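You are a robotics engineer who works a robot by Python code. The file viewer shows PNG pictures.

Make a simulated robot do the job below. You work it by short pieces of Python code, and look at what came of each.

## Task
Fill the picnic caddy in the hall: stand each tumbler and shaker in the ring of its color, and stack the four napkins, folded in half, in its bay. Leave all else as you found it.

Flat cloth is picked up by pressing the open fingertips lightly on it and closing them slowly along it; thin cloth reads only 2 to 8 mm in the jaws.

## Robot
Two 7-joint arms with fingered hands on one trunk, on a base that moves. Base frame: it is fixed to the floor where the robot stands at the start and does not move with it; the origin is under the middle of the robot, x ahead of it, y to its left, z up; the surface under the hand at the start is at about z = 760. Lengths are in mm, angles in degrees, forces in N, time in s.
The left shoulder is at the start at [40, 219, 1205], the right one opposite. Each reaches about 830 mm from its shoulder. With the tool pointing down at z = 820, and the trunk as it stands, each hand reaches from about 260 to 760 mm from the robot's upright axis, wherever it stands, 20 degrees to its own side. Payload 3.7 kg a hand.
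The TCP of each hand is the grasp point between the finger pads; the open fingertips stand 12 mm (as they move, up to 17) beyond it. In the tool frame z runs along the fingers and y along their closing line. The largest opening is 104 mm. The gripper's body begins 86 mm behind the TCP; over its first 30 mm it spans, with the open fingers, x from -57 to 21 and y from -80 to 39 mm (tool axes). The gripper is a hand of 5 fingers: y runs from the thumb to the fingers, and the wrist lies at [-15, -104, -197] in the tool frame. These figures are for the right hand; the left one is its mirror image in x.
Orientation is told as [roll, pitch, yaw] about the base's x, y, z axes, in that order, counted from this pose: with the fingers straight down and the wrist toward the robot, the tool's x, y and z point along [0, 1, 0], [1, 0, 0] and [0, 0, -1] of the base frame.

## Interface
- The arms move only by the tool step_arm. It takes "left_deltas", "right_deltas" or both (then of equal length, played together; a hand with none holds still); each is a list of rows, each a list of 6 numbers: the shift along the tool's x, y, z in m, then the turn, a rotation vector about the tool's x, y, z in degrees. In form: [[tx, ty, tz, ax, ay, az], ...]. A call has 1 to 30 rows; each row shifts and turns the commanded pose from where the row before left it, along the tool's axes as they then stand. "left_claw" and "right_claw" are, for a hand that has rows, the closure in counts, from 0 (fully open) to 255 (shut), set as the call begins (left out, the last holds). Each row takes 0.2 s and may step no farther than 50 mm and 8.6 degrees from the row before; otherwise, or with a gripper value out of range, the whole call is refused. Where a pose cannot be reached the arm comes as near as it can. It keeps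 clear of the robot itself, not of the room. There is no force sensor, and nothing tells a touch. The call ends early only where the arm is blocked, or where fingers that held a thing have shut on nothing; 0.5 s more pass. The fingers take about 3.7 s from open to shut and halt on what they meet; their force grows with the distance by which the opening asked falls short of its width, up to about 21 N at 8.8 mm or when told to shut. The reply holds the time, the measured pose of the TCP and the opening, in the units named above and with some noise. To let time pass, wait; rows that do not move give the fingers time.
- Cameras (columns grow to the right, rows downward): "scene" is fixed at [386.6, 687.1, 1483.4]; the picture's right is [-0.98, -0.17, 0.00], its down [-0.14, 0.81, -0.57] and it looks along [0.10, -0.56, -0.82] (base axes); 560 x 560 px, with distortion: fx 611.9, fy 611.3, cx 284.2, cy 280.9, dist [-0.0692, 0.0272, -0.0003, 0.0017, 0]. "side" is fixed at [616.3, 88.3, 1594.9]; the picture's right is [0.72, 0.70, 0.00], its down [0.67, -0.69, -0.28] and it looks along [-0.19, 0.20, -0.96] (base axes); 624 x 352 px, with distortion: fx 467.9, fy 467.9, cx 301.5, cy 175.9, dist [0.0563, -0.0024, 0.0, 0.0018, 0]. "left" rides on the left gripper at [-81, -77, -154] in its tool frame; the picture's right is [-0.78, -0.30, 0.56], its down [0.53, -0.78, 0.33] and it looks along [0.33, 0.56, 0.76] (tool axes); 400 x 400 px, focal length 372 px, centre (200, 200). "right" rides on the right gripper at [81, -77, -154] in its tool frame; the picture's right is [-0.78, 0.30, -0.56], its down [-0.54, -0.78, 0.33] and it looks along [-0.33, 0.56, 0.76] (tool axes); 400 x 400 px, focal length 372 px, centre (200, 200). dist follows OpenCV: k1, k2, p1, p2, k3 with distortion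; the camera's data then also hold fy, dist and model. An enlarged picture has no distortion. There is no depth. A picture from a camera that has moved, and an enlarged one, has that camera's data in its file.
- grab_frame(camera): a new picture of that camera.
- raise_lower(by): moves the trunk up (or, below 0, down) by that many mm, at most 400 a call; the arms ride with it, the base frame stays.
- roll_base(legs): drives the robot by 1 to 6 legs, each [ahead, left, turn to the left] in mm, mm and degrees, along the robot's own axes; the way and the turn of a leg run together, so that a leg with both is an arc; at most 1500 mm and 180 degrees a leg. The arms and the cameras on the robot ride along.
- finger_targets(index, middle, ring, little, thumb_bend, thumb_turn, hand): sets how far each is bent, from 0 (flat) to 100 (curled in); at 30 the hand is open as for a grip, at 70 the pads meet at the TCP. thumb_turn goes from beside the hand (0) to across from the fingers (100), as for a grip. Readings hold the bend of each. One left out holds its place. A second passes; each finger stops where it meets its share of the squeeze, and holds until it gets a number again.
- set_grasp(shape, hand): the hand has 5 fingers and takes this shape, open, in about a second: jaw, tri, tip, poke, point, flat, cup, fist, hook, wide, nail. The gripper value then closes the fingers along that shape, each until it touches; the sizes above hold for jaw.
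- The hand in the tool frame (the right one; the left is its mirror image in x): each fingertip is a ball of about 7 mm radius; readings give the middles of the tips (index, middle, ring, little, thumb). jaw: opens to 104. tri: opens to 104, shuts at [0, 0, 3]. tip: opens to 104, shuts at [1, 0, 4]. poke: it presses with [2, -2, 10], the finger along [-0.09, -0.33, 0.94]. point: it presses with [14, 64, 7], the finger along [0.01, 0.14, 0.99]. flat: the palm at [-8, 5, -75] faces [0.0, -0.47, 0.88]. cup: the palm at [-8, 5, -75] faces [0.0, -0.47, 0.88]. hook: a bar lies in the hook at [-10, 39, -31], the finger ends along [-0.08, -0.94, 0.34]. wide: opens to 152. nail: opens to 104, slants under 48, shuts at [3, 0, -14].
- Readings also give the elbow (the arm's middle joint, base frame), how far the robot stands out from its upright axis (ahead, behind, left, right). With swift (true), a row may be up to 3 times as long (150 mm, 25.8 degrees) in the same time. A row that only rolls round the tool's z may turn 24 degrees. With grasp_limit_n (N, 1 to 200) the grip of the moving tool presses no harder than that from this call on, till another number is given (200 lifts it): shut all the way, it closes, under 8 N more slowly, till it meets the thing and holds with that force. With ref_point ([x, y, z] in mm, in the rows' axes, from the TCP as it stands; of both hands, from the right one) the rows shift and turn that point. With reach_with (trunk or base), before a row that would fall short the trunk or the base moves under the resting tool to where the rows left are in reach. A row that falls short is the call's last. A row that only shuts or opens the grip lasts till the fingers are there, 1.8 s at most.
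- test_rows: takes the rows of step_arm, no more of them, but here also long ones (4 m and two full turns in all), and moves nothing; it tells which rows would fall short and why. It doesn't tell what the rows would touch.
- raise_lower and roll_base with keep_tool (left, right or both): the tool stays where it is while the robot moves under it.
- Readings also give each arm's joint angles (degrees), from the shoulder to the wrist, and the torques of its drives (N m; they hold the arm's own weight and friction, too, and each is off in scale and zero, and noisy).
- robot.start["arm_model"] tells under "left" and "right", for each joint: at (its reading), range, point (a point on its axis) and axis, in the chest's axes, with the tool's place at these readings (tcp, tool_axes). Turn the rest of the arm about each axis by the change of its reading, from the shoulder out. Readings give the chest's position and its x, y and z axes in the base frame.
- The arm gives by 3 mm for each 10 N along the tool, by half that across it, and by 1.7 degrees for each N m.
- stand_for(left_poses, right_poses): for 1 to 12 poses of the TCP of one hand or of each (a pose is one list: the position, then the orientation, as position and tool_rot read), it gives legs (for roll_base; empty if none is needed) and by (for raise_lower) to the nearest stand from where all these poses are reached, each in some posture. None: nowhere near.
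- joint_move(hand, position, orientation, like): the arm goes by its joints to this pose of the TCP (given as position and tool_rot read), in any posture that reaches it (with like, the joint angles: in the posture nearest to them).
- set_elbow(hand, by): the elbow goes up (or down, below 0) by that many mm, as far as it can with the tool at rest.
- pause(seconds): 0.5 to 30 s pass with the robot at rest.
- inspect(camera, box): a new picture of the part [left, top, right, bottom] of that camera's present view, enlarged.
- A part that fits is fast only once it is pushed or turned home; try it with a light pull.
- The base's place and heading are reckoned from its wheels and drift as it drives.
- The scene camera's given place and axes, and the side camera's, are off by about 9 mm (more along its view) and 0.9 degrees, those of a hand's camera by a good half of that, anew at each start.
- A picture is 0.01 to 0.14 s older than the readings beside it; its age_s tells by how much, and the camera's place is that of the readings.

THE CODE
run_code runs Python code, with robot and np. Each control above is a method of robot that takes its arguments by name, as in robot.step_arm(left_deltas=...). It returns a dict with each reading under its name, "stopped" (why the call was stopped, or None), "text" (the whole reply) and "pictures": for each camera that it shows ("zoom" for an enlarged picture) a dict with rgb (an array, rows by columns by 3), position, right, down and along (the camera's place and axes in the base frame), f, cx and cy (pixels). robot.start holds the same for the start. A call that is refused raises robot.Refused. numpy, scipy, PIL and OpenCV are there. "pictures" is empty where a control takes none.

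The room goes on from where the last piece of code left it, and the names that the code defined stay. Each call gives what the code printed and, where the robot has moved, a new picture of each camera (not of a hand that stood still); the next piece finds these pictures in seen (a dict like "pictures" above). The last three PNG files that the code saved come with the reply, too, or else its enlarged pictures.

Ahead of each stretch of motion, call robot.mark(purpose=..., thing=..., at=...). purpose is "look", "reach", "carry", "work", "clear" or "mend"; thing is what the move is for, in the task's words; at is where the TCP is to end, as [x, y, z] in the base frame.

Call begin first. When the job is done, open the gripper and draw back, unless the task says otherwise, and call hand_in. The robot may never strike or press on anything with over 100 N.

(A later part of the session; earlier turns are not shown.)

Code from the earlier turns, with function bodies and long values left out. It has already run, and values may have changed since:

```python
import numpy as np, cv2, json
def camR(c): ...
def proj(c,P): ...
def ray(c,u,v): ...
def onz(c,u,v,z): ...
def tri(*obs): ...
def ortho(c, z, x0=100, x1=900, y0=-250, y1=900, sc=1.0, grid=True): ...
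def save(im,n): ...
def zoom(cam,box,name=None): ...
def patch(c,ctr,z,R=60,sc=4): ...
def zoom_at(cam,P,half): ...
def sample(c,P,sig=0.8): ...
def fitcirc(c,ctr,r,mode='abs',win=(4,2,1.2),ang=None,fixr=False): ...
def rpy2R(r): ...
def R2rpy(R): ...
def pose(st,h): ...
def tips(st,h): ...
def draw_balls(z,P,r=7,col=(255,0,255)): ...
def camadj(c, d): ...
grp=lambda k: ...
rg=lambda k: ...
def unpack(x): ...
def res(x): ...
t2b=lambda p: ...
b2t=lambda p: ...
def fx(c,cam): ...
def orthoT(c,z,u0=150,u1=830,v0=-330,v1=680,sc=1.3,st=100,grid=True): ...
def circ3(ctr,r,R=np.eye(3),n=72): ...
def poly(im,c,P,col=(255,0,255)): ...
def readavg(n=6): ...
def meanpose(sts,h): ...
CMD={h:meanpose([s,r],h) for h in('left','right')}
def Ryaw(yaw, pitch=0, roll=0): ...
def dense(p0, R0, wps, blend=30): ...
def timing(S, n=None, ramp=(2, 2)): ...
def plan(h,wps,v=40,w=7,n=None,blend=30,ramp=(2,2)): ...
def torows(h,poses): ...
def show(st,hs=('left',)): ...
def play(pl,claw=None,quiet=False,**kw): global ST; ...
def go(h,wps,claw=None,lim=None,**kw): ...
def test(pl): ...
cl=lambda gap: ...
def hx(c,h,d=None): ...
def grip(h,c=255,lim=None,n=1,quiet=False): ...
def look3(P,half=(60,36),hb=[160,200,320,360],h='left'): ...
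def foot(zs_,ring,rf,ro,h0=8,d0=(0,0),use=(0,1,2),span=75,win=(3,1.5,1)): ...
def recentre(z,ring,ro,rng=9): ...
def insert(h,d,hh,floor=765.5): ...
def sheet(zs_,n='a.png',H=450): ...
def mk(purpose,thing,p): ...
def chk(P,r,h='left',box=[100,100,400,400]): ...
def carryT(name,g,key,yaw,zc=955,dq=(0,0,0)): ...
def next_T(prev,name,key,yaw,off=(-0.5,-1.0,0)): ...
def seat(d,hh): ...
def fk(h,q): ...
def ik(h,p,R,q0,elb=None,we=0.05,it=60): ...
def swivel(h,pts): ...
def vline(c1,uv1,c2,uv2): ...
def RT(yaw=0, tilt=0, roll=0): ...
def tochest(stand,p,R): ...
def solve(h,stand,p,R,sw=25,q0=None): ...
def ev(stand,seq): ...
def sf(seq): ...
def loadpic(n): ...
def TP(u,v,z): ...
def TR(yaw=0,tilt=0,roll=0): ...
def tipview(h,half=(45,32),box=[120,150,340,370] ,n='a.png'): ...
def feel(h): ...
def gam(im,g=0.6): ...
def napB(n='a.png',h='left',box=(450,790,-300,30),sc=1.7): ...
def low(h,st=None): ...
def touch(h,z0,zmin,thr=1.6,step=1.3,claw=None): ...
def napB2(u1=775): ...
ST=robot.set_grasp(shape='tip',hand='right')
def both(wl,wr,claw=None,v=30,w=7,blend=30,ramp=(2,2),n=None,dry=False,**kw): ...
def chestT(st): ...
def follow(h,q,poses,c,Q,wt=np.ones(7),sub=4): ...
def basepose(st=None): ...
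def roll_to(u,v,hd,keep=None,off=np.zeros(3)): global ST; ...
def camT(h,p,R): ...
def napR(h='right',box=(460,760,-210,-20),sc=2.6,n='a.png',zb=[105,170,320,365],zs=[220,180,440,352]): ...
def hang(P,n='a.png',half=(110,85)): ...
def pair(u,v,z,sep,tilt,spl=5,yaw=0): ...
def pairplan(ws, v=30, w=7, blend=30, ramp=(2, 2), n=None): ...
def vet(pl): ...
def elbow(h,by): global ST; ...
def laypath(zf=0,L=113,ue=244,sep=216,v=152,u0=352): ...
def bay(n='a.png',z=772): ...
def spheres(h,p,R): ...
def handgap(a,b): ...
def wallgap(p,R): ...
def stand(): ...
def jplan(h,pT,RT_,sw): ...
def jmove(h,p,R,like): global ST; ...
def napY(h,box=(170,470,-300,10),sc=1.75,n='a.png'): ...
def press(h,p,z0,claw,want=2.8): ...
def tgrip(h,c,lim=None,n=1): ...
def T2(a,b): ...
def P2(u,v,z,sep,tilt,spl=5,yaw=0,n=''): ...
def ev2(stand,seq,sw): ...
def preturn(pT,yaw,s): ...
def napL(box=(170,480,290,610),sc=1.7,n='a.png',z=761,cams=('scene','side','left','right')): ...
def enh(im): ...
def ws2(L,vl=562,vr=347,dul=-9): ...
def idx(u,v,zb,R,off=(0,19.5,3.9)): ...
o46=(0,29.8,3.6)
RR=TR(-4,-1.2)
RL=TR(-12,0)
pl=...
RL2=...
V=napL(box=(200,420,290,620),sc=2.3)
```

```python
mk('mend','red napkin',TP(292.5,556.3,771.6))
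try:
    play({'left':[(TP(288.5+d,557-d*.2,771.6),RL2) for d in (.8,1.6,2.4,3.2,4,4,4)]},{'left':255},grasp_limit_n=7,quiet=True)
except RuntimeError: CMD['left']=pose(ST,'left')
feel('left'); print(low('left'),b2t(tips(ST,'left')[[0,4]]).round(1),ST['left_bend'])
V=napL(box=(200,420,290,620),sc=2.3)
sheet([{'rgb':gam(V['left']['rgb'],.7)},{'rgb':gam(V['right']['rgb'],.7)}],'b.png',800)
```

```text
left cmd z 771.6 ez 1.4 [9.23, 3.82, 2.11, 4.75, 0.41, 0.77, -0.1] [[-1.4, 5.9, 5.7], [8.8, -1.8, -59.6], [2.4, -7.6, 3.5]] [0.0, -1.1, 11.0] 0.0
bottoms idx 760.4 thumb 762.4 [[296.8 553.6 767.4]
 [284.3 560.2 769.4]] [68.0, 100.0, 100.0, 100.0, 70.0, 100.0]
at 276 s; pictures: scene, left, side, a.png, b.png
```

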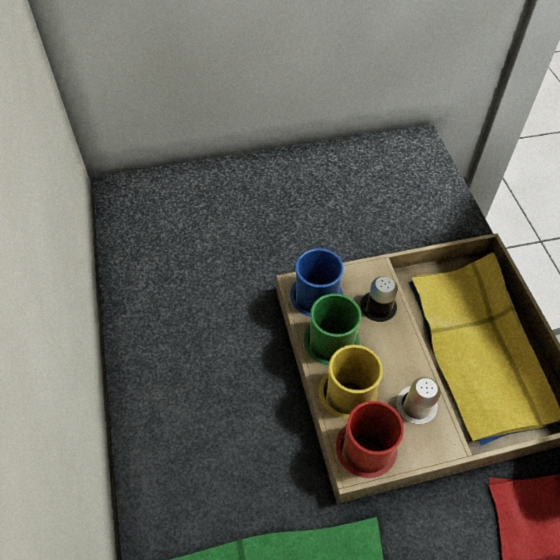

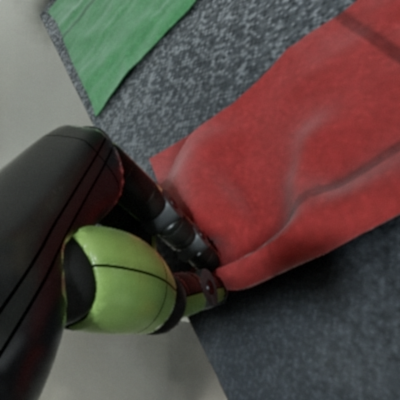

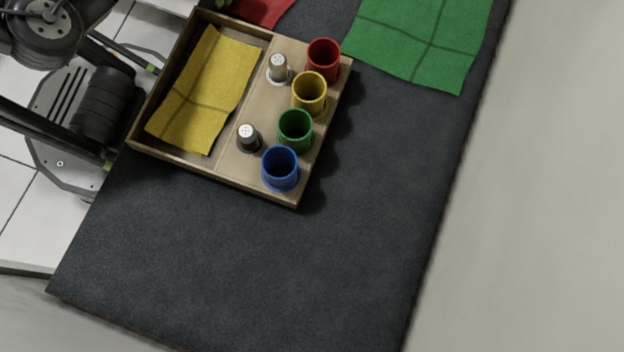

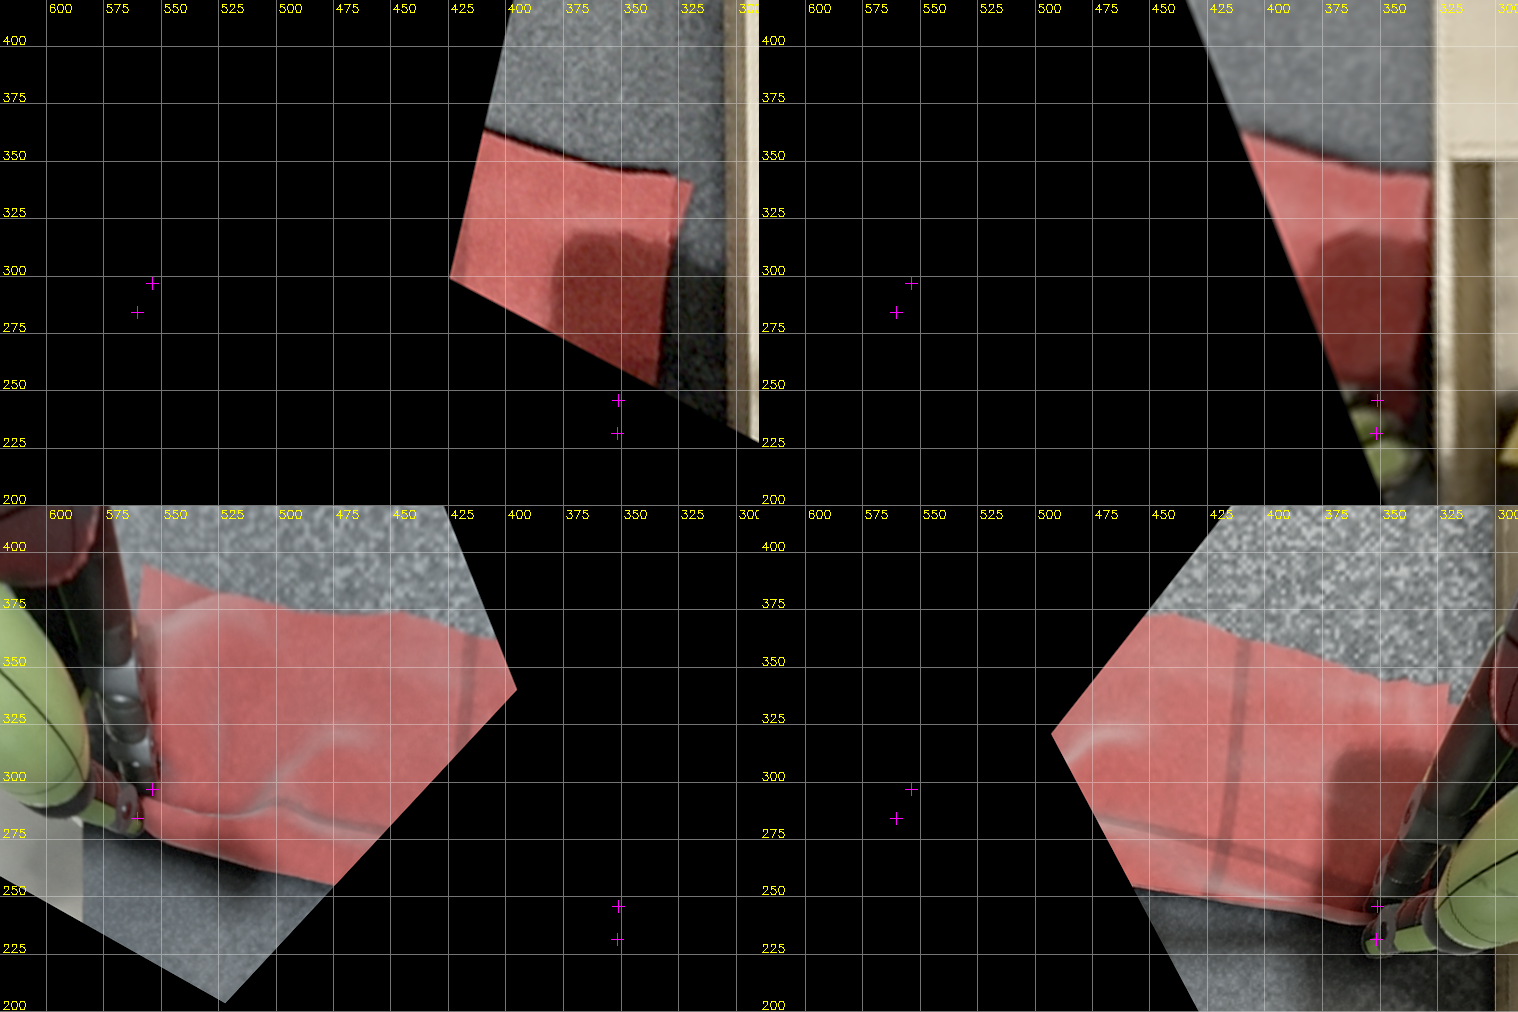

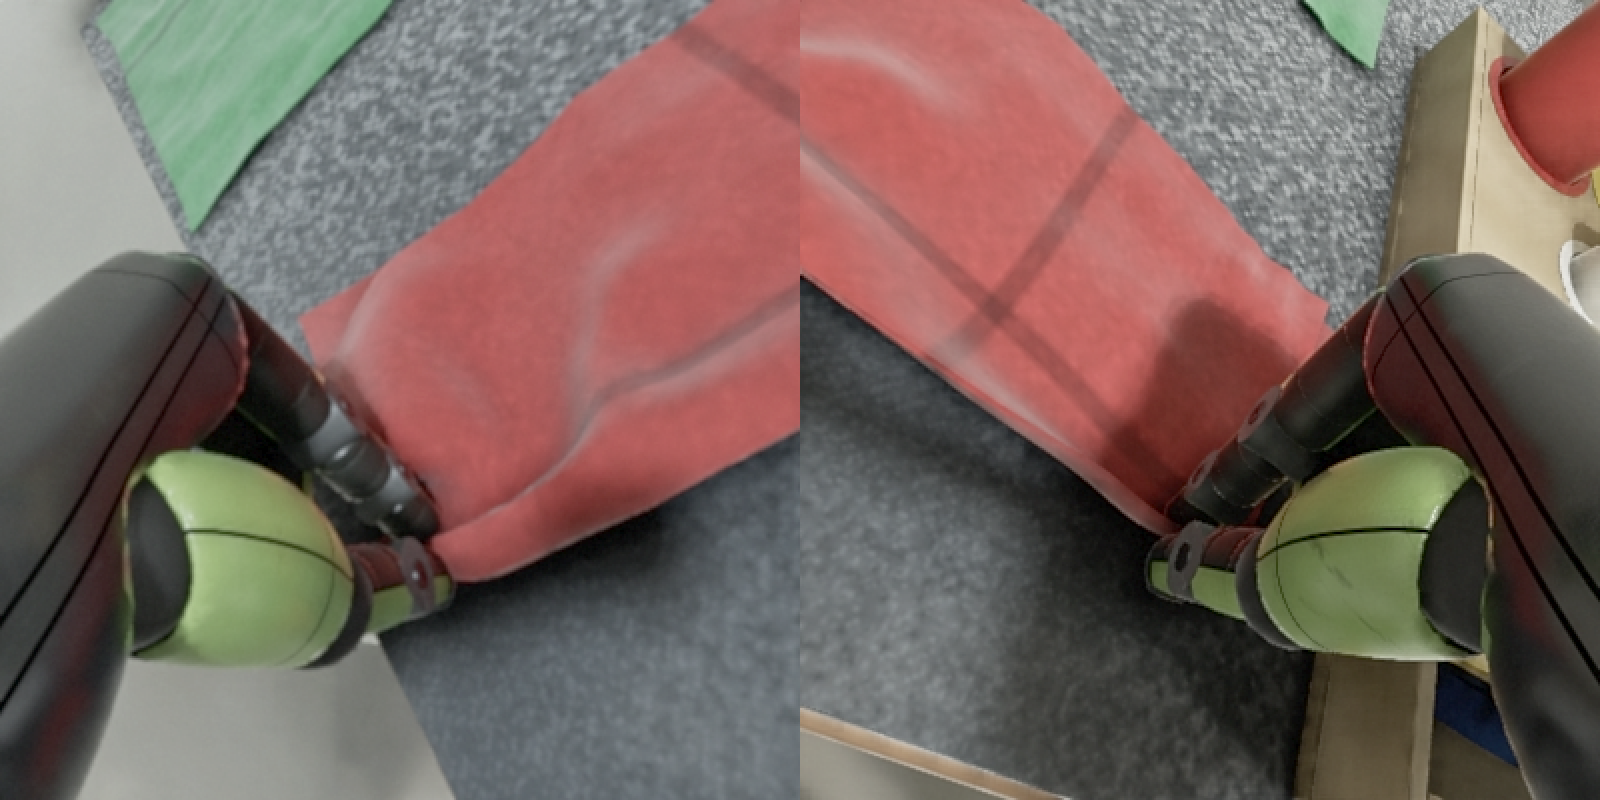

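```python
wl=[(TP(293,556,800),TR(-12,1)),(TP(305,552,870),TR(-9,2)),(TP(305,535,922),TR(-6,3)),(TP(300,440,932),TR(-5,3)),(TP(280,261,932),TR(-5,2))]
wr=[(TP(243,349.5,796),TR(-3,-1)),(TP(275,341,868),TR(1,1)),(TP(300,322,921),TR(5,3)),(TP(300,227,932),TR(5,3)),(TP(280,48,932),TR(5,2))]
pl=both(wl,wr,dry=True,v=22,blend=30)
ok=vet(pl); hg=[round(handgap(a,b)) for a,b in zip(pl['left'],pl['right'])]; print(hg,len(hg))
print(swivel('right',fk('right',ST['right_joint angles'])[2]))
```

```text
left elbow v [491, 494, 497, 499, 501, 502, 502, 498, 491, 481, 471, 461, 450, 439, 428, 417, 406, 395, 383, 372, 363, 359] end [-19. 359. 914.] minz 912.0 margin 13 j6
right elbow v [52, 49, 45, 39, 35, 28, 20, 10, -8, -29, -50, -71, -93, -115, -137, -158, -180, -201, -223, -243, -259, -265] end [ 115. -265. 1115.] minz 1019.0 margin 12 j2
sep [213.2, 212.8, 212.5, 212.5, 212.3, 211.6, 210.6, 206.6, 203.6, 203.8, 204.6, 205.4, 206.3, 207.1, 208.0, 208.8, 209.6, 210.4, 211.3, 212.1, 212.7, 213.0] cam 58.0
['every row is in reach']
[20, 20, 20, 21, 21, 21, 20, 17, 14, 14, 15, 15, 16, 16, 17, 18, 19, 20, 20, 21, 22, 22] 22
63.8863914713858
at 276 s; pictures: scene, side
```

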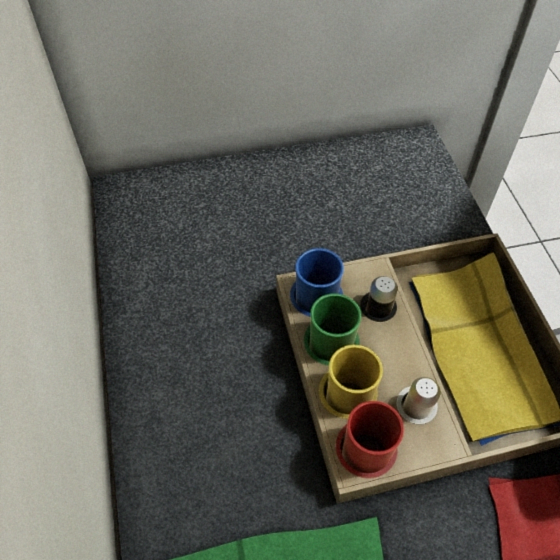

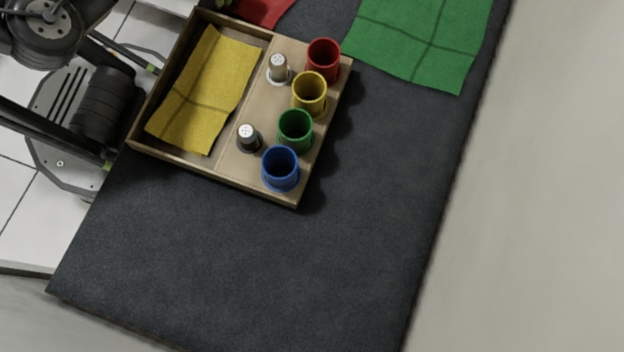

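```python
ws=[(268,453,800,213,0,4.5,-12),(287,446,868,213,1,5,-6),(300,425,922,213,3,5,0),(300,350,932,213,3,5,0),(292,262,932,213,3,5,0)]
pl=pairplan(ws,v=20,blend=30)
ok=vet(pl); hg=[round(handgap(a,b)) for a,b in zip(pl['left'],pl['right'])]; print(hg,len(hg))
if ok and min(hg)>10:
    mk('carry','red napkin',pl['right'][-1][0])
    try: play(pl,{'left':255,'right':255},grasp_limit_n=7)
    except RuntimeError:
        for h in CMD: CMD[h]=pose(ST,h)
    zs=[zoom('scene',[380,250,560,560]),zoom('side',[150,0,330,130])]
    sheet([{'rgb':gam(z['rgb'],.7)} for z in zs],'a.png',620)
    print(swivel('right',fk('right',ST['right_joint angles'])[2]))
```

```text
left elbow v [492, 498, 505, 506, 506, 507, 506, 504, 501, 495, 488, 479, 470, 460, 451, 441, 431, 423, 420] end [-24. 420. 913.] minz 913.0 margin 15 j6
right elbow v [53, 54, 54, 48, 42, 36, 28, 19, 8, -8, -26, -45, -63, -82, -102, -121, -140, -155, -161] end [ 174. -161. 1092.] minz 1018.0 margin 11 j2
sep [213.3, 213.0, 212.8, 212.6, 212.9, 212.8, 212.6, 212.3, 213.0, 213.0, 213.0, 213.0, 213.0, 213.0, 213.0, 213.0, 213.0, 213.0, 213.0] cam 63.0
['every row is in reach']
[19, 19, 19, 20, 21, 21, 21, 21, 22, 22, 22, 22, 22, 22, 22, 22, 22, 22, 22] 19
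t=280.6 left T[290.7 368.1 932.2] rot[0.1, -3.0, 18.0] err[-1.3 -0.4  0.2] [0.1 0.  0. ] gap 0.0 elbT[-23. 469. 924.] stop=None
t=280.6 right T[290.  156.  931.6] rot[-0.1, -2.9, 28.1] err[-2.   0.5 -0.4] [-0.1  0.   0.1] gap 0.0 elbT[ 177. -162. 1103.] stop=None
76.36382589273063
at 281 s; pictures: scene, right, left, side, a.png
```

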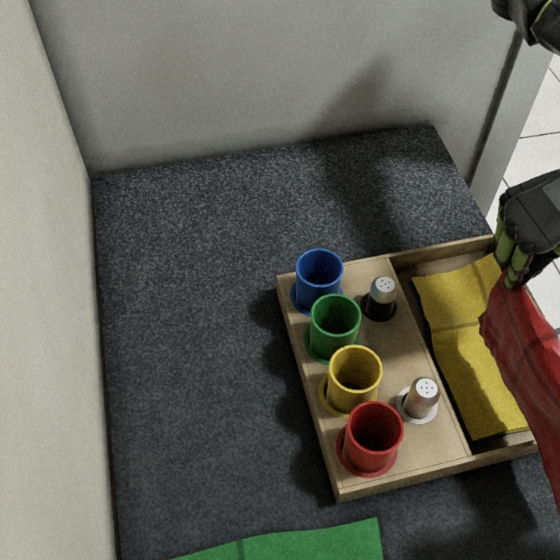

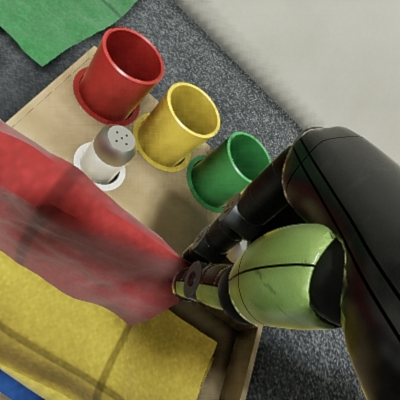

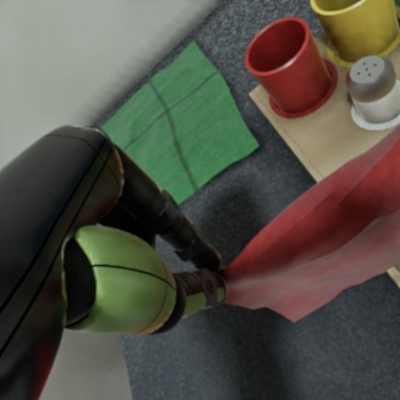

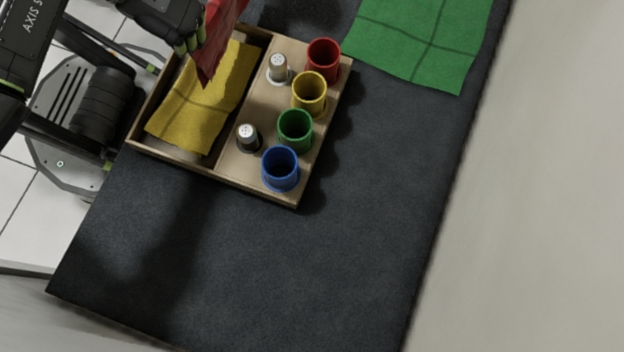

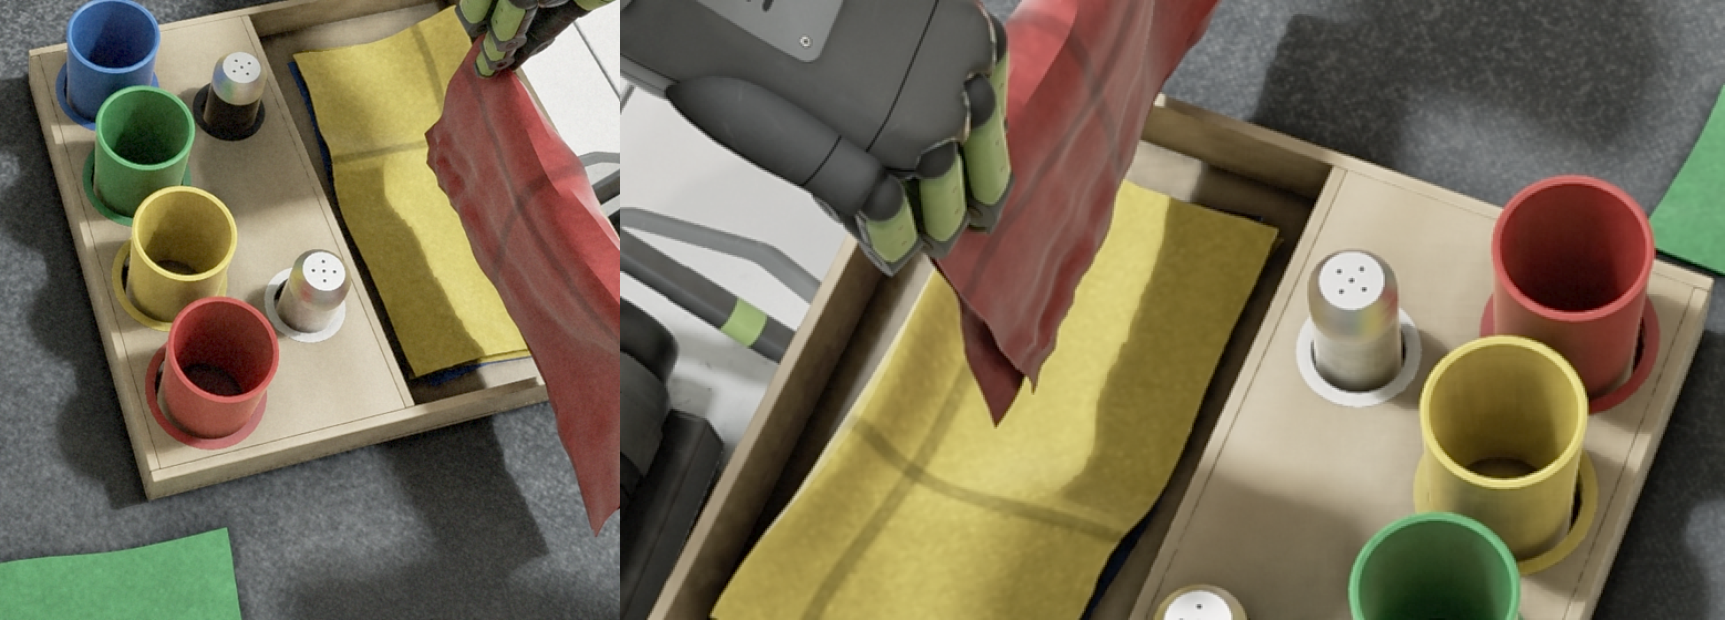

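```python
A=fx(zs[0],'scene'); B=fx(zs[1],'side'); ka=A['rgb'].shape[0]/620; kb=B['rgb'].shape[0]/620
lz=hx(zoom('left',[0,0,400,400]),'left'); rz=hx(zoom('right',[0,0,400,400]),'right')
print('far right',T2((426,134),(1033,392)))
P,e=tri((B,(996-620)*kb,426*kb),(rz,131,325)); print('near right',b2t(P).round(),e)
P,e=tri((A,596*ka,535*ka),(lz,294,321)); print('left (near?)',b2t(P).round(),e)
for zz in (815,825,835,845): print(b2t(onz(A,596*ka,535*ka,zz)).round(),b2t(onz(lz,294,321,zz)).round())
z2=zoom('scene',[500,430,560,540]); sheet([{'rgb':gam(z2['rgb'],.6)},{'rgb':gam(zoom('left',[200,200,360,360])['rgb'],.6)}],'b.png',700)
print(stand())
for sw_ in (20,30,40):
    for n,h,p,R in [('now','right',b2t(CMD['right'][0]),RT(5,3)),('hover','right',np.array([232,47,912]),RT(5,2)),('end','right',np.array([335,47,800]),RT(5,0))]:
        o=solve(h,stand(),p,R,sw=sw_); print(sw_,n,'e%.0f mar%.0f j%d'%(o['e'],o['mar'],o['j']),o['elb'].round())
```

```text
far right (array([303., 148., 834.]), [2.4, 2.4])
near right [291. 134. 817.] [2.1, 2.1]
left (near?) [290. 385. 786.] [1.9, 1.9]
[304. 390. 815.] [282. 374. 815.]
[308. 391. 825.] [279. 372. 825.]
[313. 393. 835.] [276. 369. 835.]
[318. 394. 845.] [273. 366. 845.]
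(np.float64(-161.15271482416935), np.float64(166.5036110863664), 5.100000000000001, 0)
20 now e0 mar10 j6 [ 52. -49. 929.]
20 hover e0 mar6 j4 [ -35. -122.  904.]
20 end e0 mar37 j2 [ -15. -107.  906.]
30 now e0 mar10 j6 [ 77. -80. 947.]
30 hover e0 mar6 j4 [ -14. -162.  923.]
30 end e0 mar38 j6 [   1. -141.  920.]
40 now e0 mar11 j6 [ 101. -108.  971.]
40 hover e0 mar6 j4 [   7. -197.  948.]
40 end e0 mar39 j4 [  19. -171.  940.]
at 281 s; pictures: b.png
```

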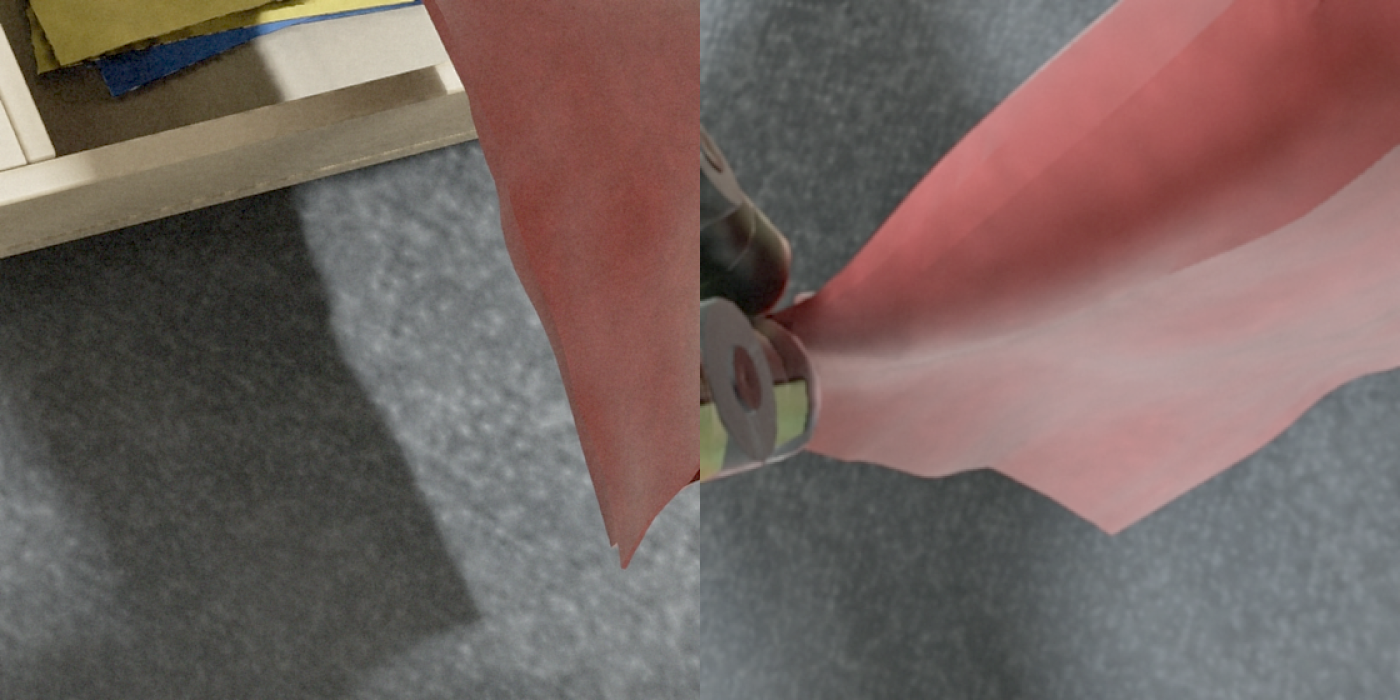

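```python
Z2=fx(z2,'scene'); k2=Z2['rgb'].shape[0]/700
L2=hx(zoom('left',[200,200,360,360]),'left'); kl=L2['rgb'].shape[0]/700
for px in [(611,546),(625,569)]:
    P,e=tri((Z2,px[0]*k2,px[1]*k2),(L2,413*kl,534*kl)); print(px,b2t(P).round(),e)
    print([b2t(onz(Z2,px[0]*k2,px[1]*k2,zz)).round().tolist() for zz in (790,810,830,845)])
print(b2t(tips(ST,'left')[[0,4]]).round(),b2t(tips(ST,'right')[[0,4]]).round())
zs=[zoom('scene',[470,380,560,560]),zoom('side',[190,0,290,56])]
sheet([{'rgb':gam(z['rgb'],.6)} for z in zs],'a.png',700)
```

```text
(611, 546) [290. 383. 785.] [0.1, 0.1]
[[292.0, 384.0, 790.0], [302.0, 387.0, 810.0], [312.0, 389.0, 830.0], [319.0, 391.0, 845.0]]
(625, 569) [290. 385. 784.] [2.0, 2.0]
[[292.0, 388.0, 790.0], [302.0, 391.0, 810.0], [312.0, 393.0, 830.0], [319.0, 395.0, 845.0]]
[[297. 366. 927.]
 [284. 371. 928.]] [[297. 158. 927.]
 [285. 156. 928.]]
at 281 s; pictures: a.png
```

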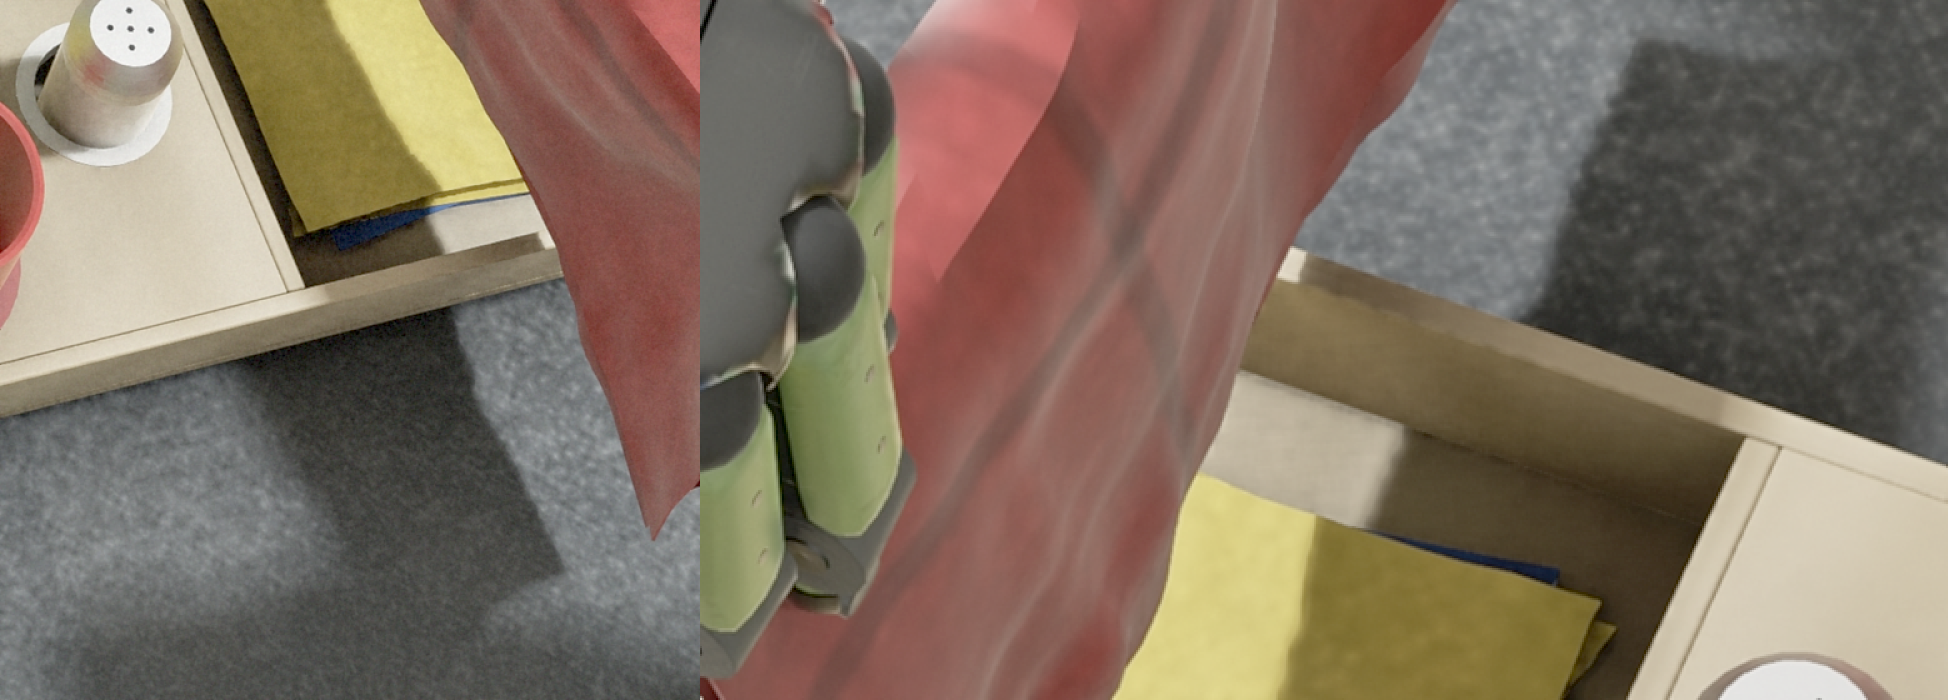

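```python
SB=(-205,154,0,0)
ev2(SB,P2(182,154,952,213,8,n='hover')+P2(186,154,915,213,7,n='h2')+P2(328,154,800,213,0,n='end'),{'left':22,'right':28})
mk('carry','red napkin',TP(182,47,952))
elbow('right',-160)
roll_to(*SB[:3])
print(b2t(CMD['left'][0]).round(),b2t(CMD['right'][0]).round())
```

```text
stand (-205, 154, 0, 0)
 hover   left   e0 d251 mar4(j4) sw22 elb[-63. 445. 915.] q[  17.   15.  -32.  140.   -0. -106.   31.]
 hover   right  e0 d248 mar4(j4) sw28 elb[ -52. -157.  924.] q[  20.   19.  -35.  140.    3. -106.   36.]
 h2      left   e0 d269 mar8(j4) sw22 elb[-89. 454. 909.] q[ 12.  16. -32. 136.  -2. -98.  32.]
 h2      right  e0 d267 mar8(j4) sw28 elb[ -77. -165.  918.] q[ 15.  21. -35. 136.   1. -98.  37.]
 end     left   e0 d456 mar33(j2) sw22 elb[-25. 421. 926.] q[ 24.  10. -29.  91.   5. -74.  25.]
 end     right  e0 d454 mar37(j2) sw28 elb[ -18. -127.  932.] q[ 26.  14. -33.  92.   8. -74.  29.]
t=282.1 right T[290.2 156.9 931.6] rot[0.0, -3.0, 28.2] err[-1.8  1.4 -0.4] [-0.  -0.   0.2] gap 0.0 elbT[ 78. -83. 948.] stop=None
right swivel 30 [32.0, 11.1, -43.8, 119.4, 2.5, -105.8, 45.4]
leg [-44.8  -8.6  -5.1] base T [-206.9  155.9    0. ] 0.0 None
t=284.0 left T[262.1 316.5 932.7] rot[0.1, -3.0, 12.9] err[0. 0. 0.] [0. 0. 0.] gap 0.0 elbT[-40. 445. 924.] stop=None
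t=284.0 right T[242.8 105.9 932. ] rot[-0.1, -3.1, 23.1] err[0. 0. 0.] [0. 0. 0.] gap 0.0 elbT[  12. -115.  948.] stop=None
[262. 316. 933.] [243. 106. 932.]
at 284 s; pictures: scene, right, left, side
```

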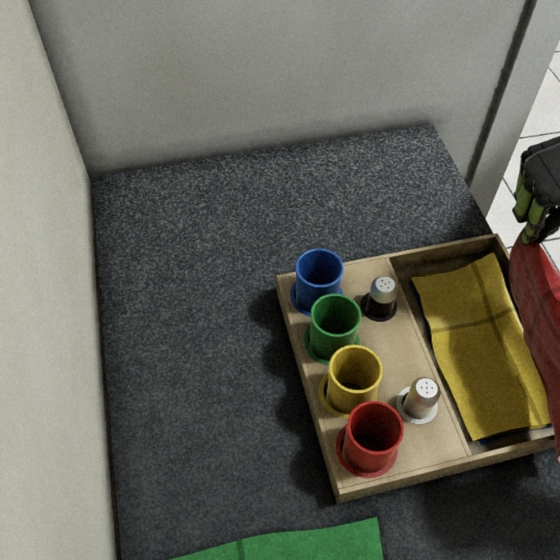

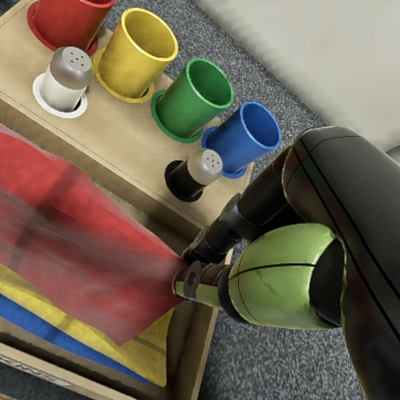

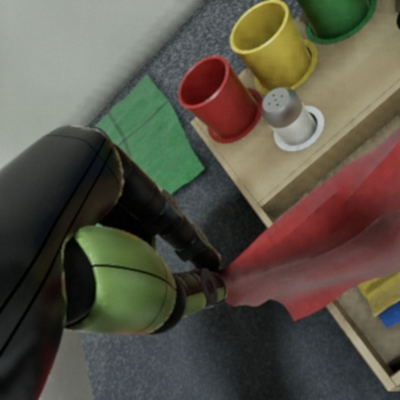

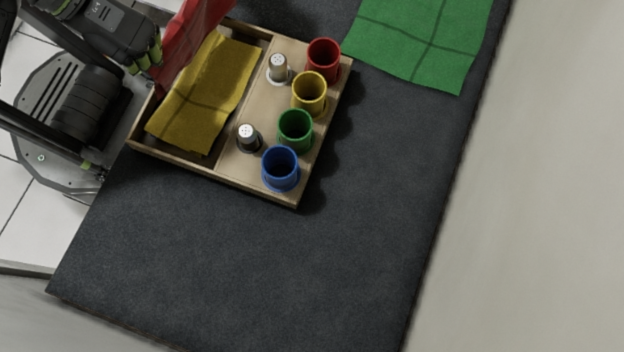

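```python
ws=[(235,205,955,213,6,5,-3),(195,160,957,213,8,5,0),(184,147,950,213,8,5,0)]
pl=pairplan(ws,v=16,blend=25)
ok=vet(pl); hg=[round(handgap(a,b)) for a,b in zip(pl['left'],pl['right'])]; print(hg,len(hg))
if ok and min(hg)>10:
    mk('carry','red napkin',pl['right'][-1][0])
    try: play(pl,{'left':255,'right':255},grasp_limit_n=7)
    except RuntimeError:
        for h in CMD: CMD[h]=pose(ST,h)
    zs=[zoom('side',[90,0,270,160]),zoom('left',[150,150,400,400]),zoom('right',[0,150,250,400])]
    sheet([{'rgb':gam(z['rgb'],.7)} for z in zs],'a.png',520)
```

```text
left elbow v [444, 443, 440, 434, 428, 421, 415, 411, 410] end [-78. 410. 904.] minz 904.0 margin 4 j4
right elbow v [-115, -120, -128, -140, -150, -162, -176, -186, -190] end [ -38. -190.  942.] minz 942.0 margin 4 j4
sep [211.0, 211.8, 213.2, 214.7, 212.1, 211.6, 212.6, 213.0, 213.0] cam 64.0
['every row is in reach']
[20, 22, 24, 26, 23, 23, 24, 25, 25] 9
t=288.6 left T[184.7 253.9 949.8] rot[0.0, -7.8, 17.9] err[ 0.7  0.4 -0.2] [-0.1  0.2 -0.1] gap 0.0 elbT[-69. 426. 909.] stop=None
t=288.6 right T[184.9  40.2 949.5] rot[0.1, -7.8, 28.0] err[ 0.9 -0.3 -0.5] [-0.   0.2  0. ] gap 0.0 elbT[ -31. -202.  953.] stop=None
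at 289 s; pictures: scene, right, left, side, a.png
```

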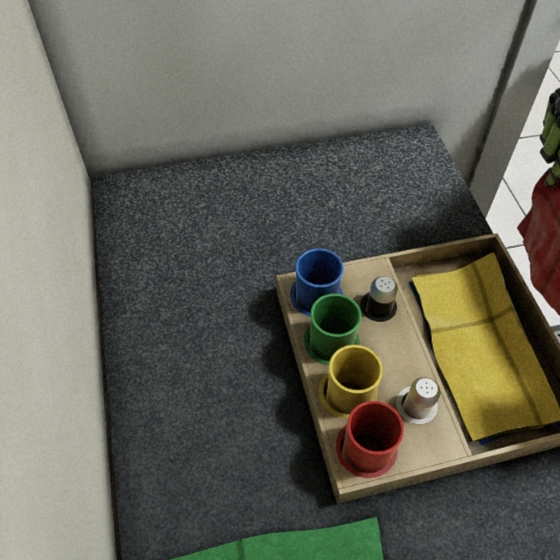

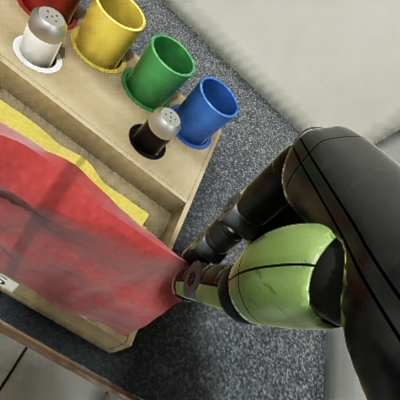

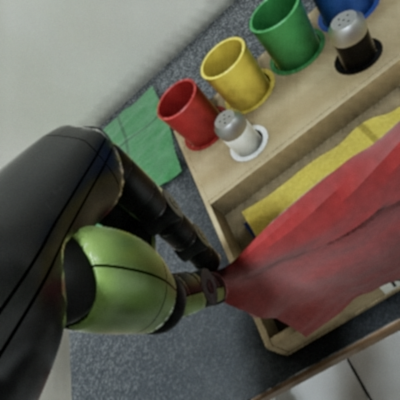

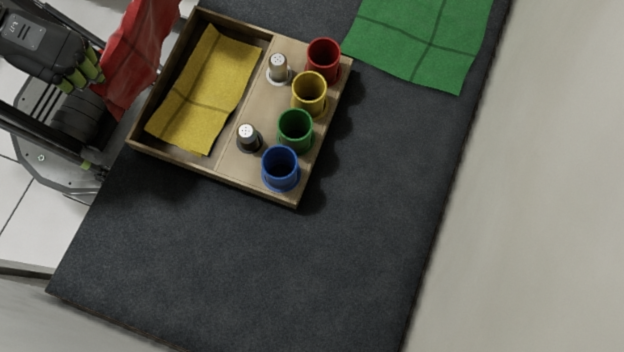

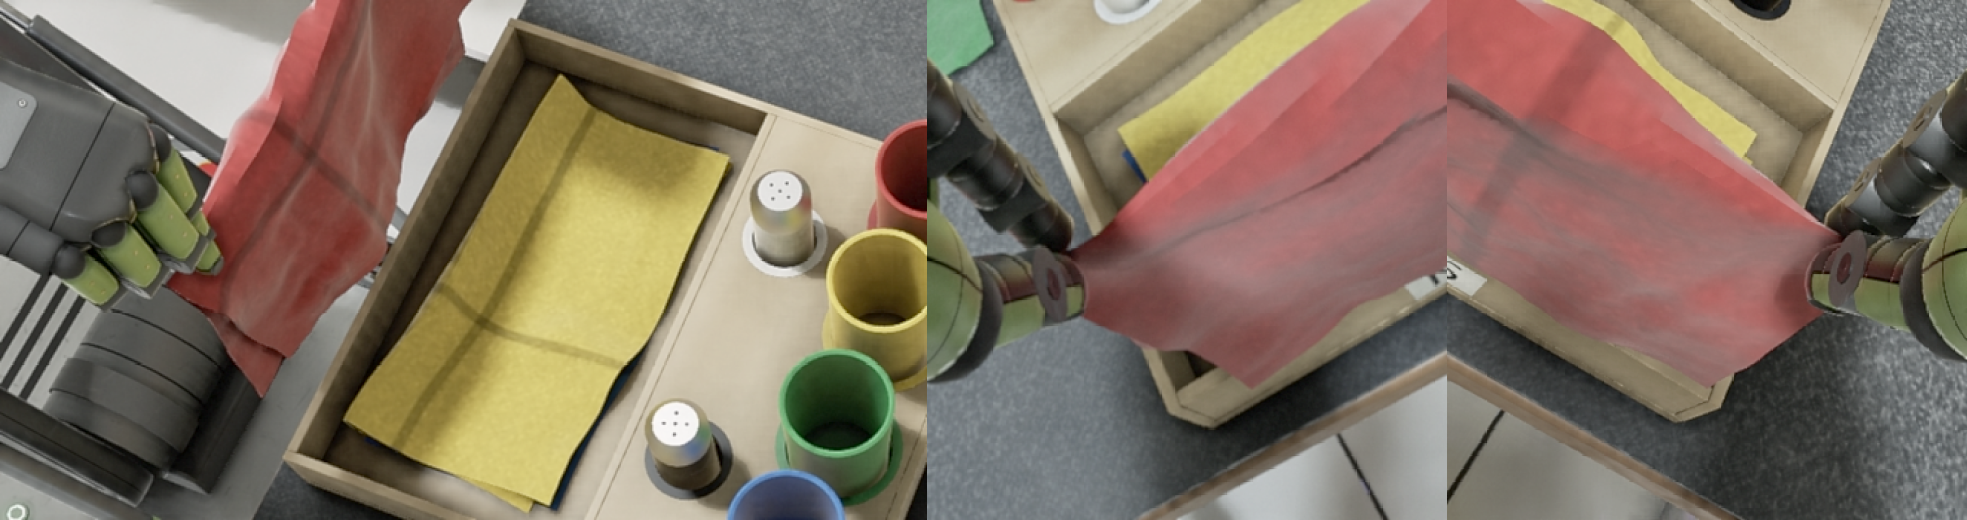

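```python
ws=[(186,147,918,213,7),(205,147,898,213,6),(262,147,868,213,4),(312,147,826,213,1),(327,147,799,213,0)]
pl=pairplan(ws,v=12,blend=15)
ok=vet(pl); hg=[round(handgap(a,b)) for a,b in zip(pl['left'],pl['right'])]; print(hg,len(hg))
c_,Q_=chestT(ST); E=np.array([b2t(e) for q,e,m in follow('right',ST['right_joint angles'],pl['right'],c_,Q_)]); print(E[::3].round())
if ok and min(hg)>10 and E[:,1].min()>-216:
    mk('carry','red napkin',pl['right'][-1][0])
    try: play(pl,{'left':255,'right':255},grasp_limit_n=7)
    except RuntimeError:
        for h in CMD: CMD[h]=pose(ST,h)
    za,zc=bay('b.png',z=790)
    zs=[zoom('left',[150,150,400,400]),zoom('right',[0,150,250,400])]
    sheet([{'rgb':gam(z['rgb'],.7)} for z in zs],'a.png',620)
```

```text
left elbow v [426, 429, 432, 435, 435, 435, 435, 434, 432, 431, 429, 428, 426, 424, 422, 420, 418, 416, 414, 412, 412] end [-26. 412. 924.] minz 905.0 margin 5 j4
right elbow v [-203, -205, -208, -210, -210, -209, -208, -206, -204, -201, -199, -196, -193, -190, -186, -183, -179, -176, -172, -169, -168] end [   0. -168.  954.] minz 946.0 margin 4 j4
sep [213.0, 213.0, 213.0, 213.0, 213.0, 213.0, 213.0, 213.0, 213.0, 213.0, 213.0, 213.0, 213.0, 213.0, 213.0, 213.0, 213.0, 213.0, 213.0, 213.0, 213.0] cam 65.0
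['every row is in reach']
[25, 24, 24, 24, 24, 24, 24, 23, 23, 23, 23, 23, 23, 22, 22, 22, 22, 21, 21, 21, 21] 21
[[ -32. -203.  951.]
 [ -48. -210.  946.]
 [ -45. -208.  947.]
 [ -34. -201.  949.]
 [ -22. -193.  951.]
 [ -11. -183.  953.]
 [  -2. -172.  954.]]
t=293.5 left T[327.5 254.7 798. ] rot[0.1, 0.0, 18.1] err[ 0.5  1.2 -1. ] [0.1 0.  0.1] gap 0.0 elbT[-21. 425. 928.] stop=None
t=293.5 right T[327.5  40.6 799.1] rot[-0.1, -0.2, 28.0] err[0.5 0.1 0.1] [ 0.  -0.2 -0. ] gap 0.0 elbT[  -2. -169.  954.] stop=None
at 294 s; pictures: scene, right, left, side, b.png, a.png
```

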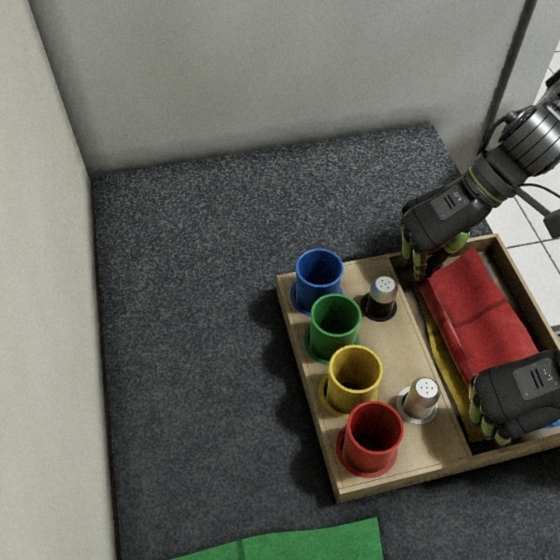

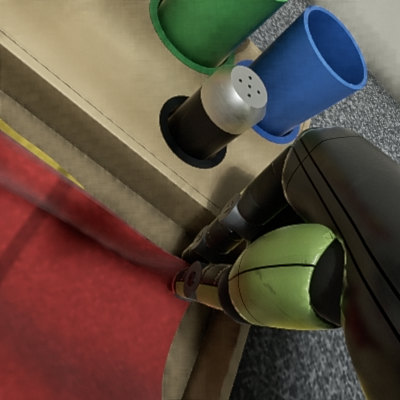

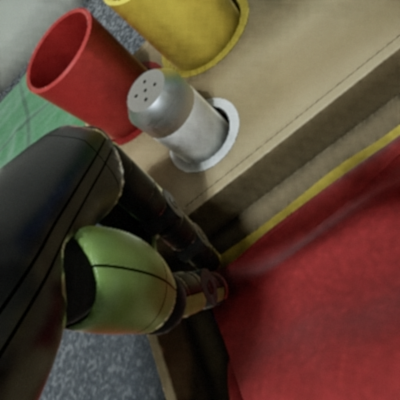

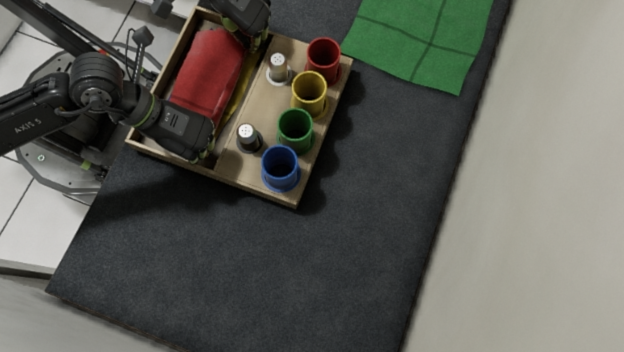

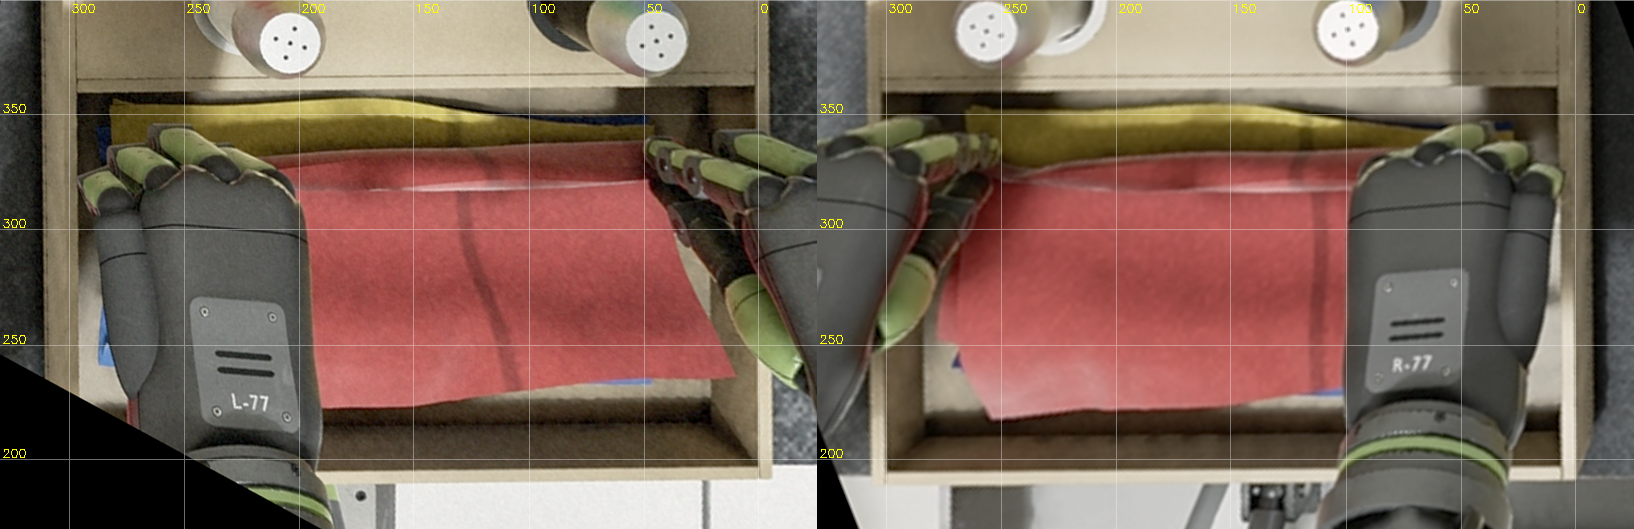

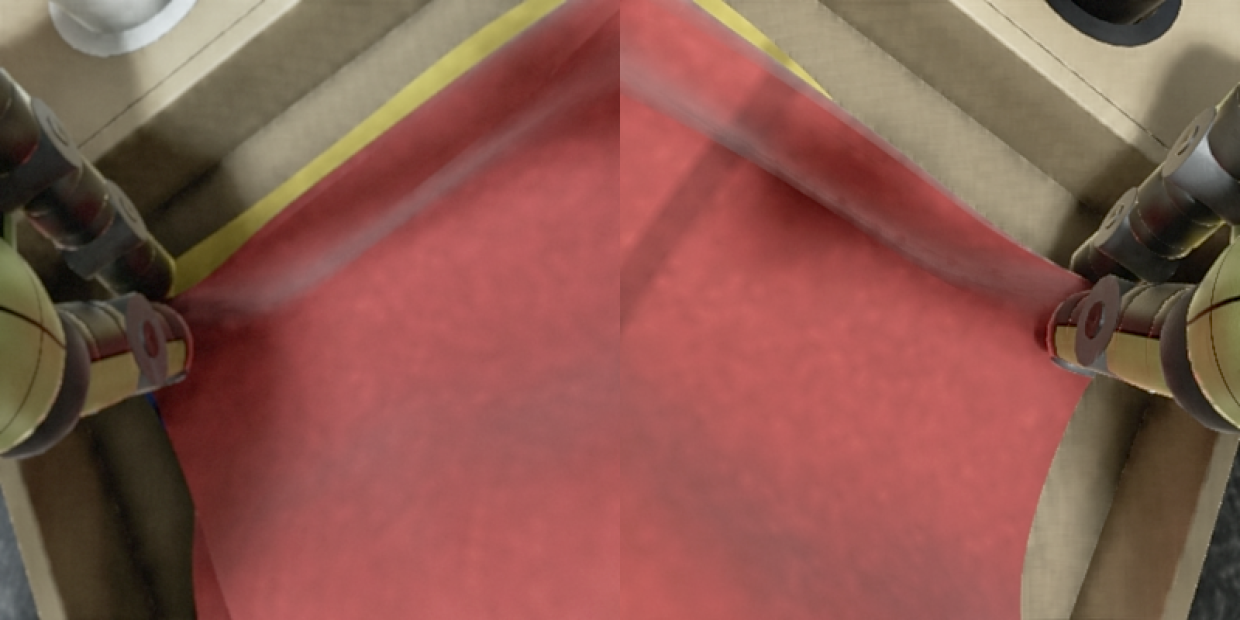

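```python
mk('clear','red napkin',TP(325,36,840))
pl=pairplan([(332,147,799,213,0)],v=1.7,blend=5,ramp=(0,0)); print(len(pl['left']))
try: play(pl,{'left':cl(17),'right':cl(17)})
except RuntimeError:
    for h in CMD: CMD[h]=pose(ST,h)
wl=[(TP(332,257,812),TR(-5,0)),(TP(325,285,850),TR(-5,0))]; wr=[(TP(332,37,812),TR(5,0)),(TP(325,20,850),TR(5,0))]
pl=both(wl,wr,dry=True,v=14,blend=10,ramp=(2,1)); ok=vet(pl)
try: play(pl,{'left':cl(17),'right':cl(17)})
except RuntimeError:
    for h in CMD: CMD[h]=pose(ST,h)
za,zc=bay('b.png',z=790); hang(TP(280,152,790))
sheet([{'rgb':gam(z['rgb'],.7)} for z in [zoom('left',[100,100,400,400]),zoom('right',[0,100,300,400])]],'c.png',700)
```

```text
3
t=294.7 left T[333.3 254.6 798.2] rot[0.1, 0.0, 18.0] err[ 1.3  1.1 -0.8] [0.1 0.  0. ] gap 16.0 elbT[-15. 430. 933.] stop=None
t=294.7 right T[332.7  40.6 797.9] rot[-0.1, -0.2, 27.9] err[ 0.7  0.1 -1.1] [ 0.  -0.2 -0.1] gap 18.8 elbT[   1. -166.  956.] stop=None
left elbow v [430, 433, 439, 444, 450, 454] end [-10. 454. 942.] minz 934.0 margin 33 j6
right elbow v [-168, -171, -176, -181, -185, -188] end [   8. -188.  968.] minz 956.0 margin 36 j6
sep [215.1, 221.4, 232.9, 245.3, 257.7, 265.0] cam 67.0
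['every row is in reach']
t=296.4 left T[326.  285.9 849.4] rot[0.1, -0.1, 18.0] err[ 1.   0.9 -0.6] [ 0.1 -0.1  0. ] gap 15.9 elbT[-11. 454. 941.] stop=None
t=296.4 right T[325.7  20.3 849.6] rot[-0.1, -0.2, 28.0] err[ 0.7  0.3 -0.4] [ 0.  -0.2 -0. ] gap 19.1 elbT[   5. -186.  968.] stop=None
at 296 s; pictures: scene, right, left, side, b.png, a.png, c.png
```

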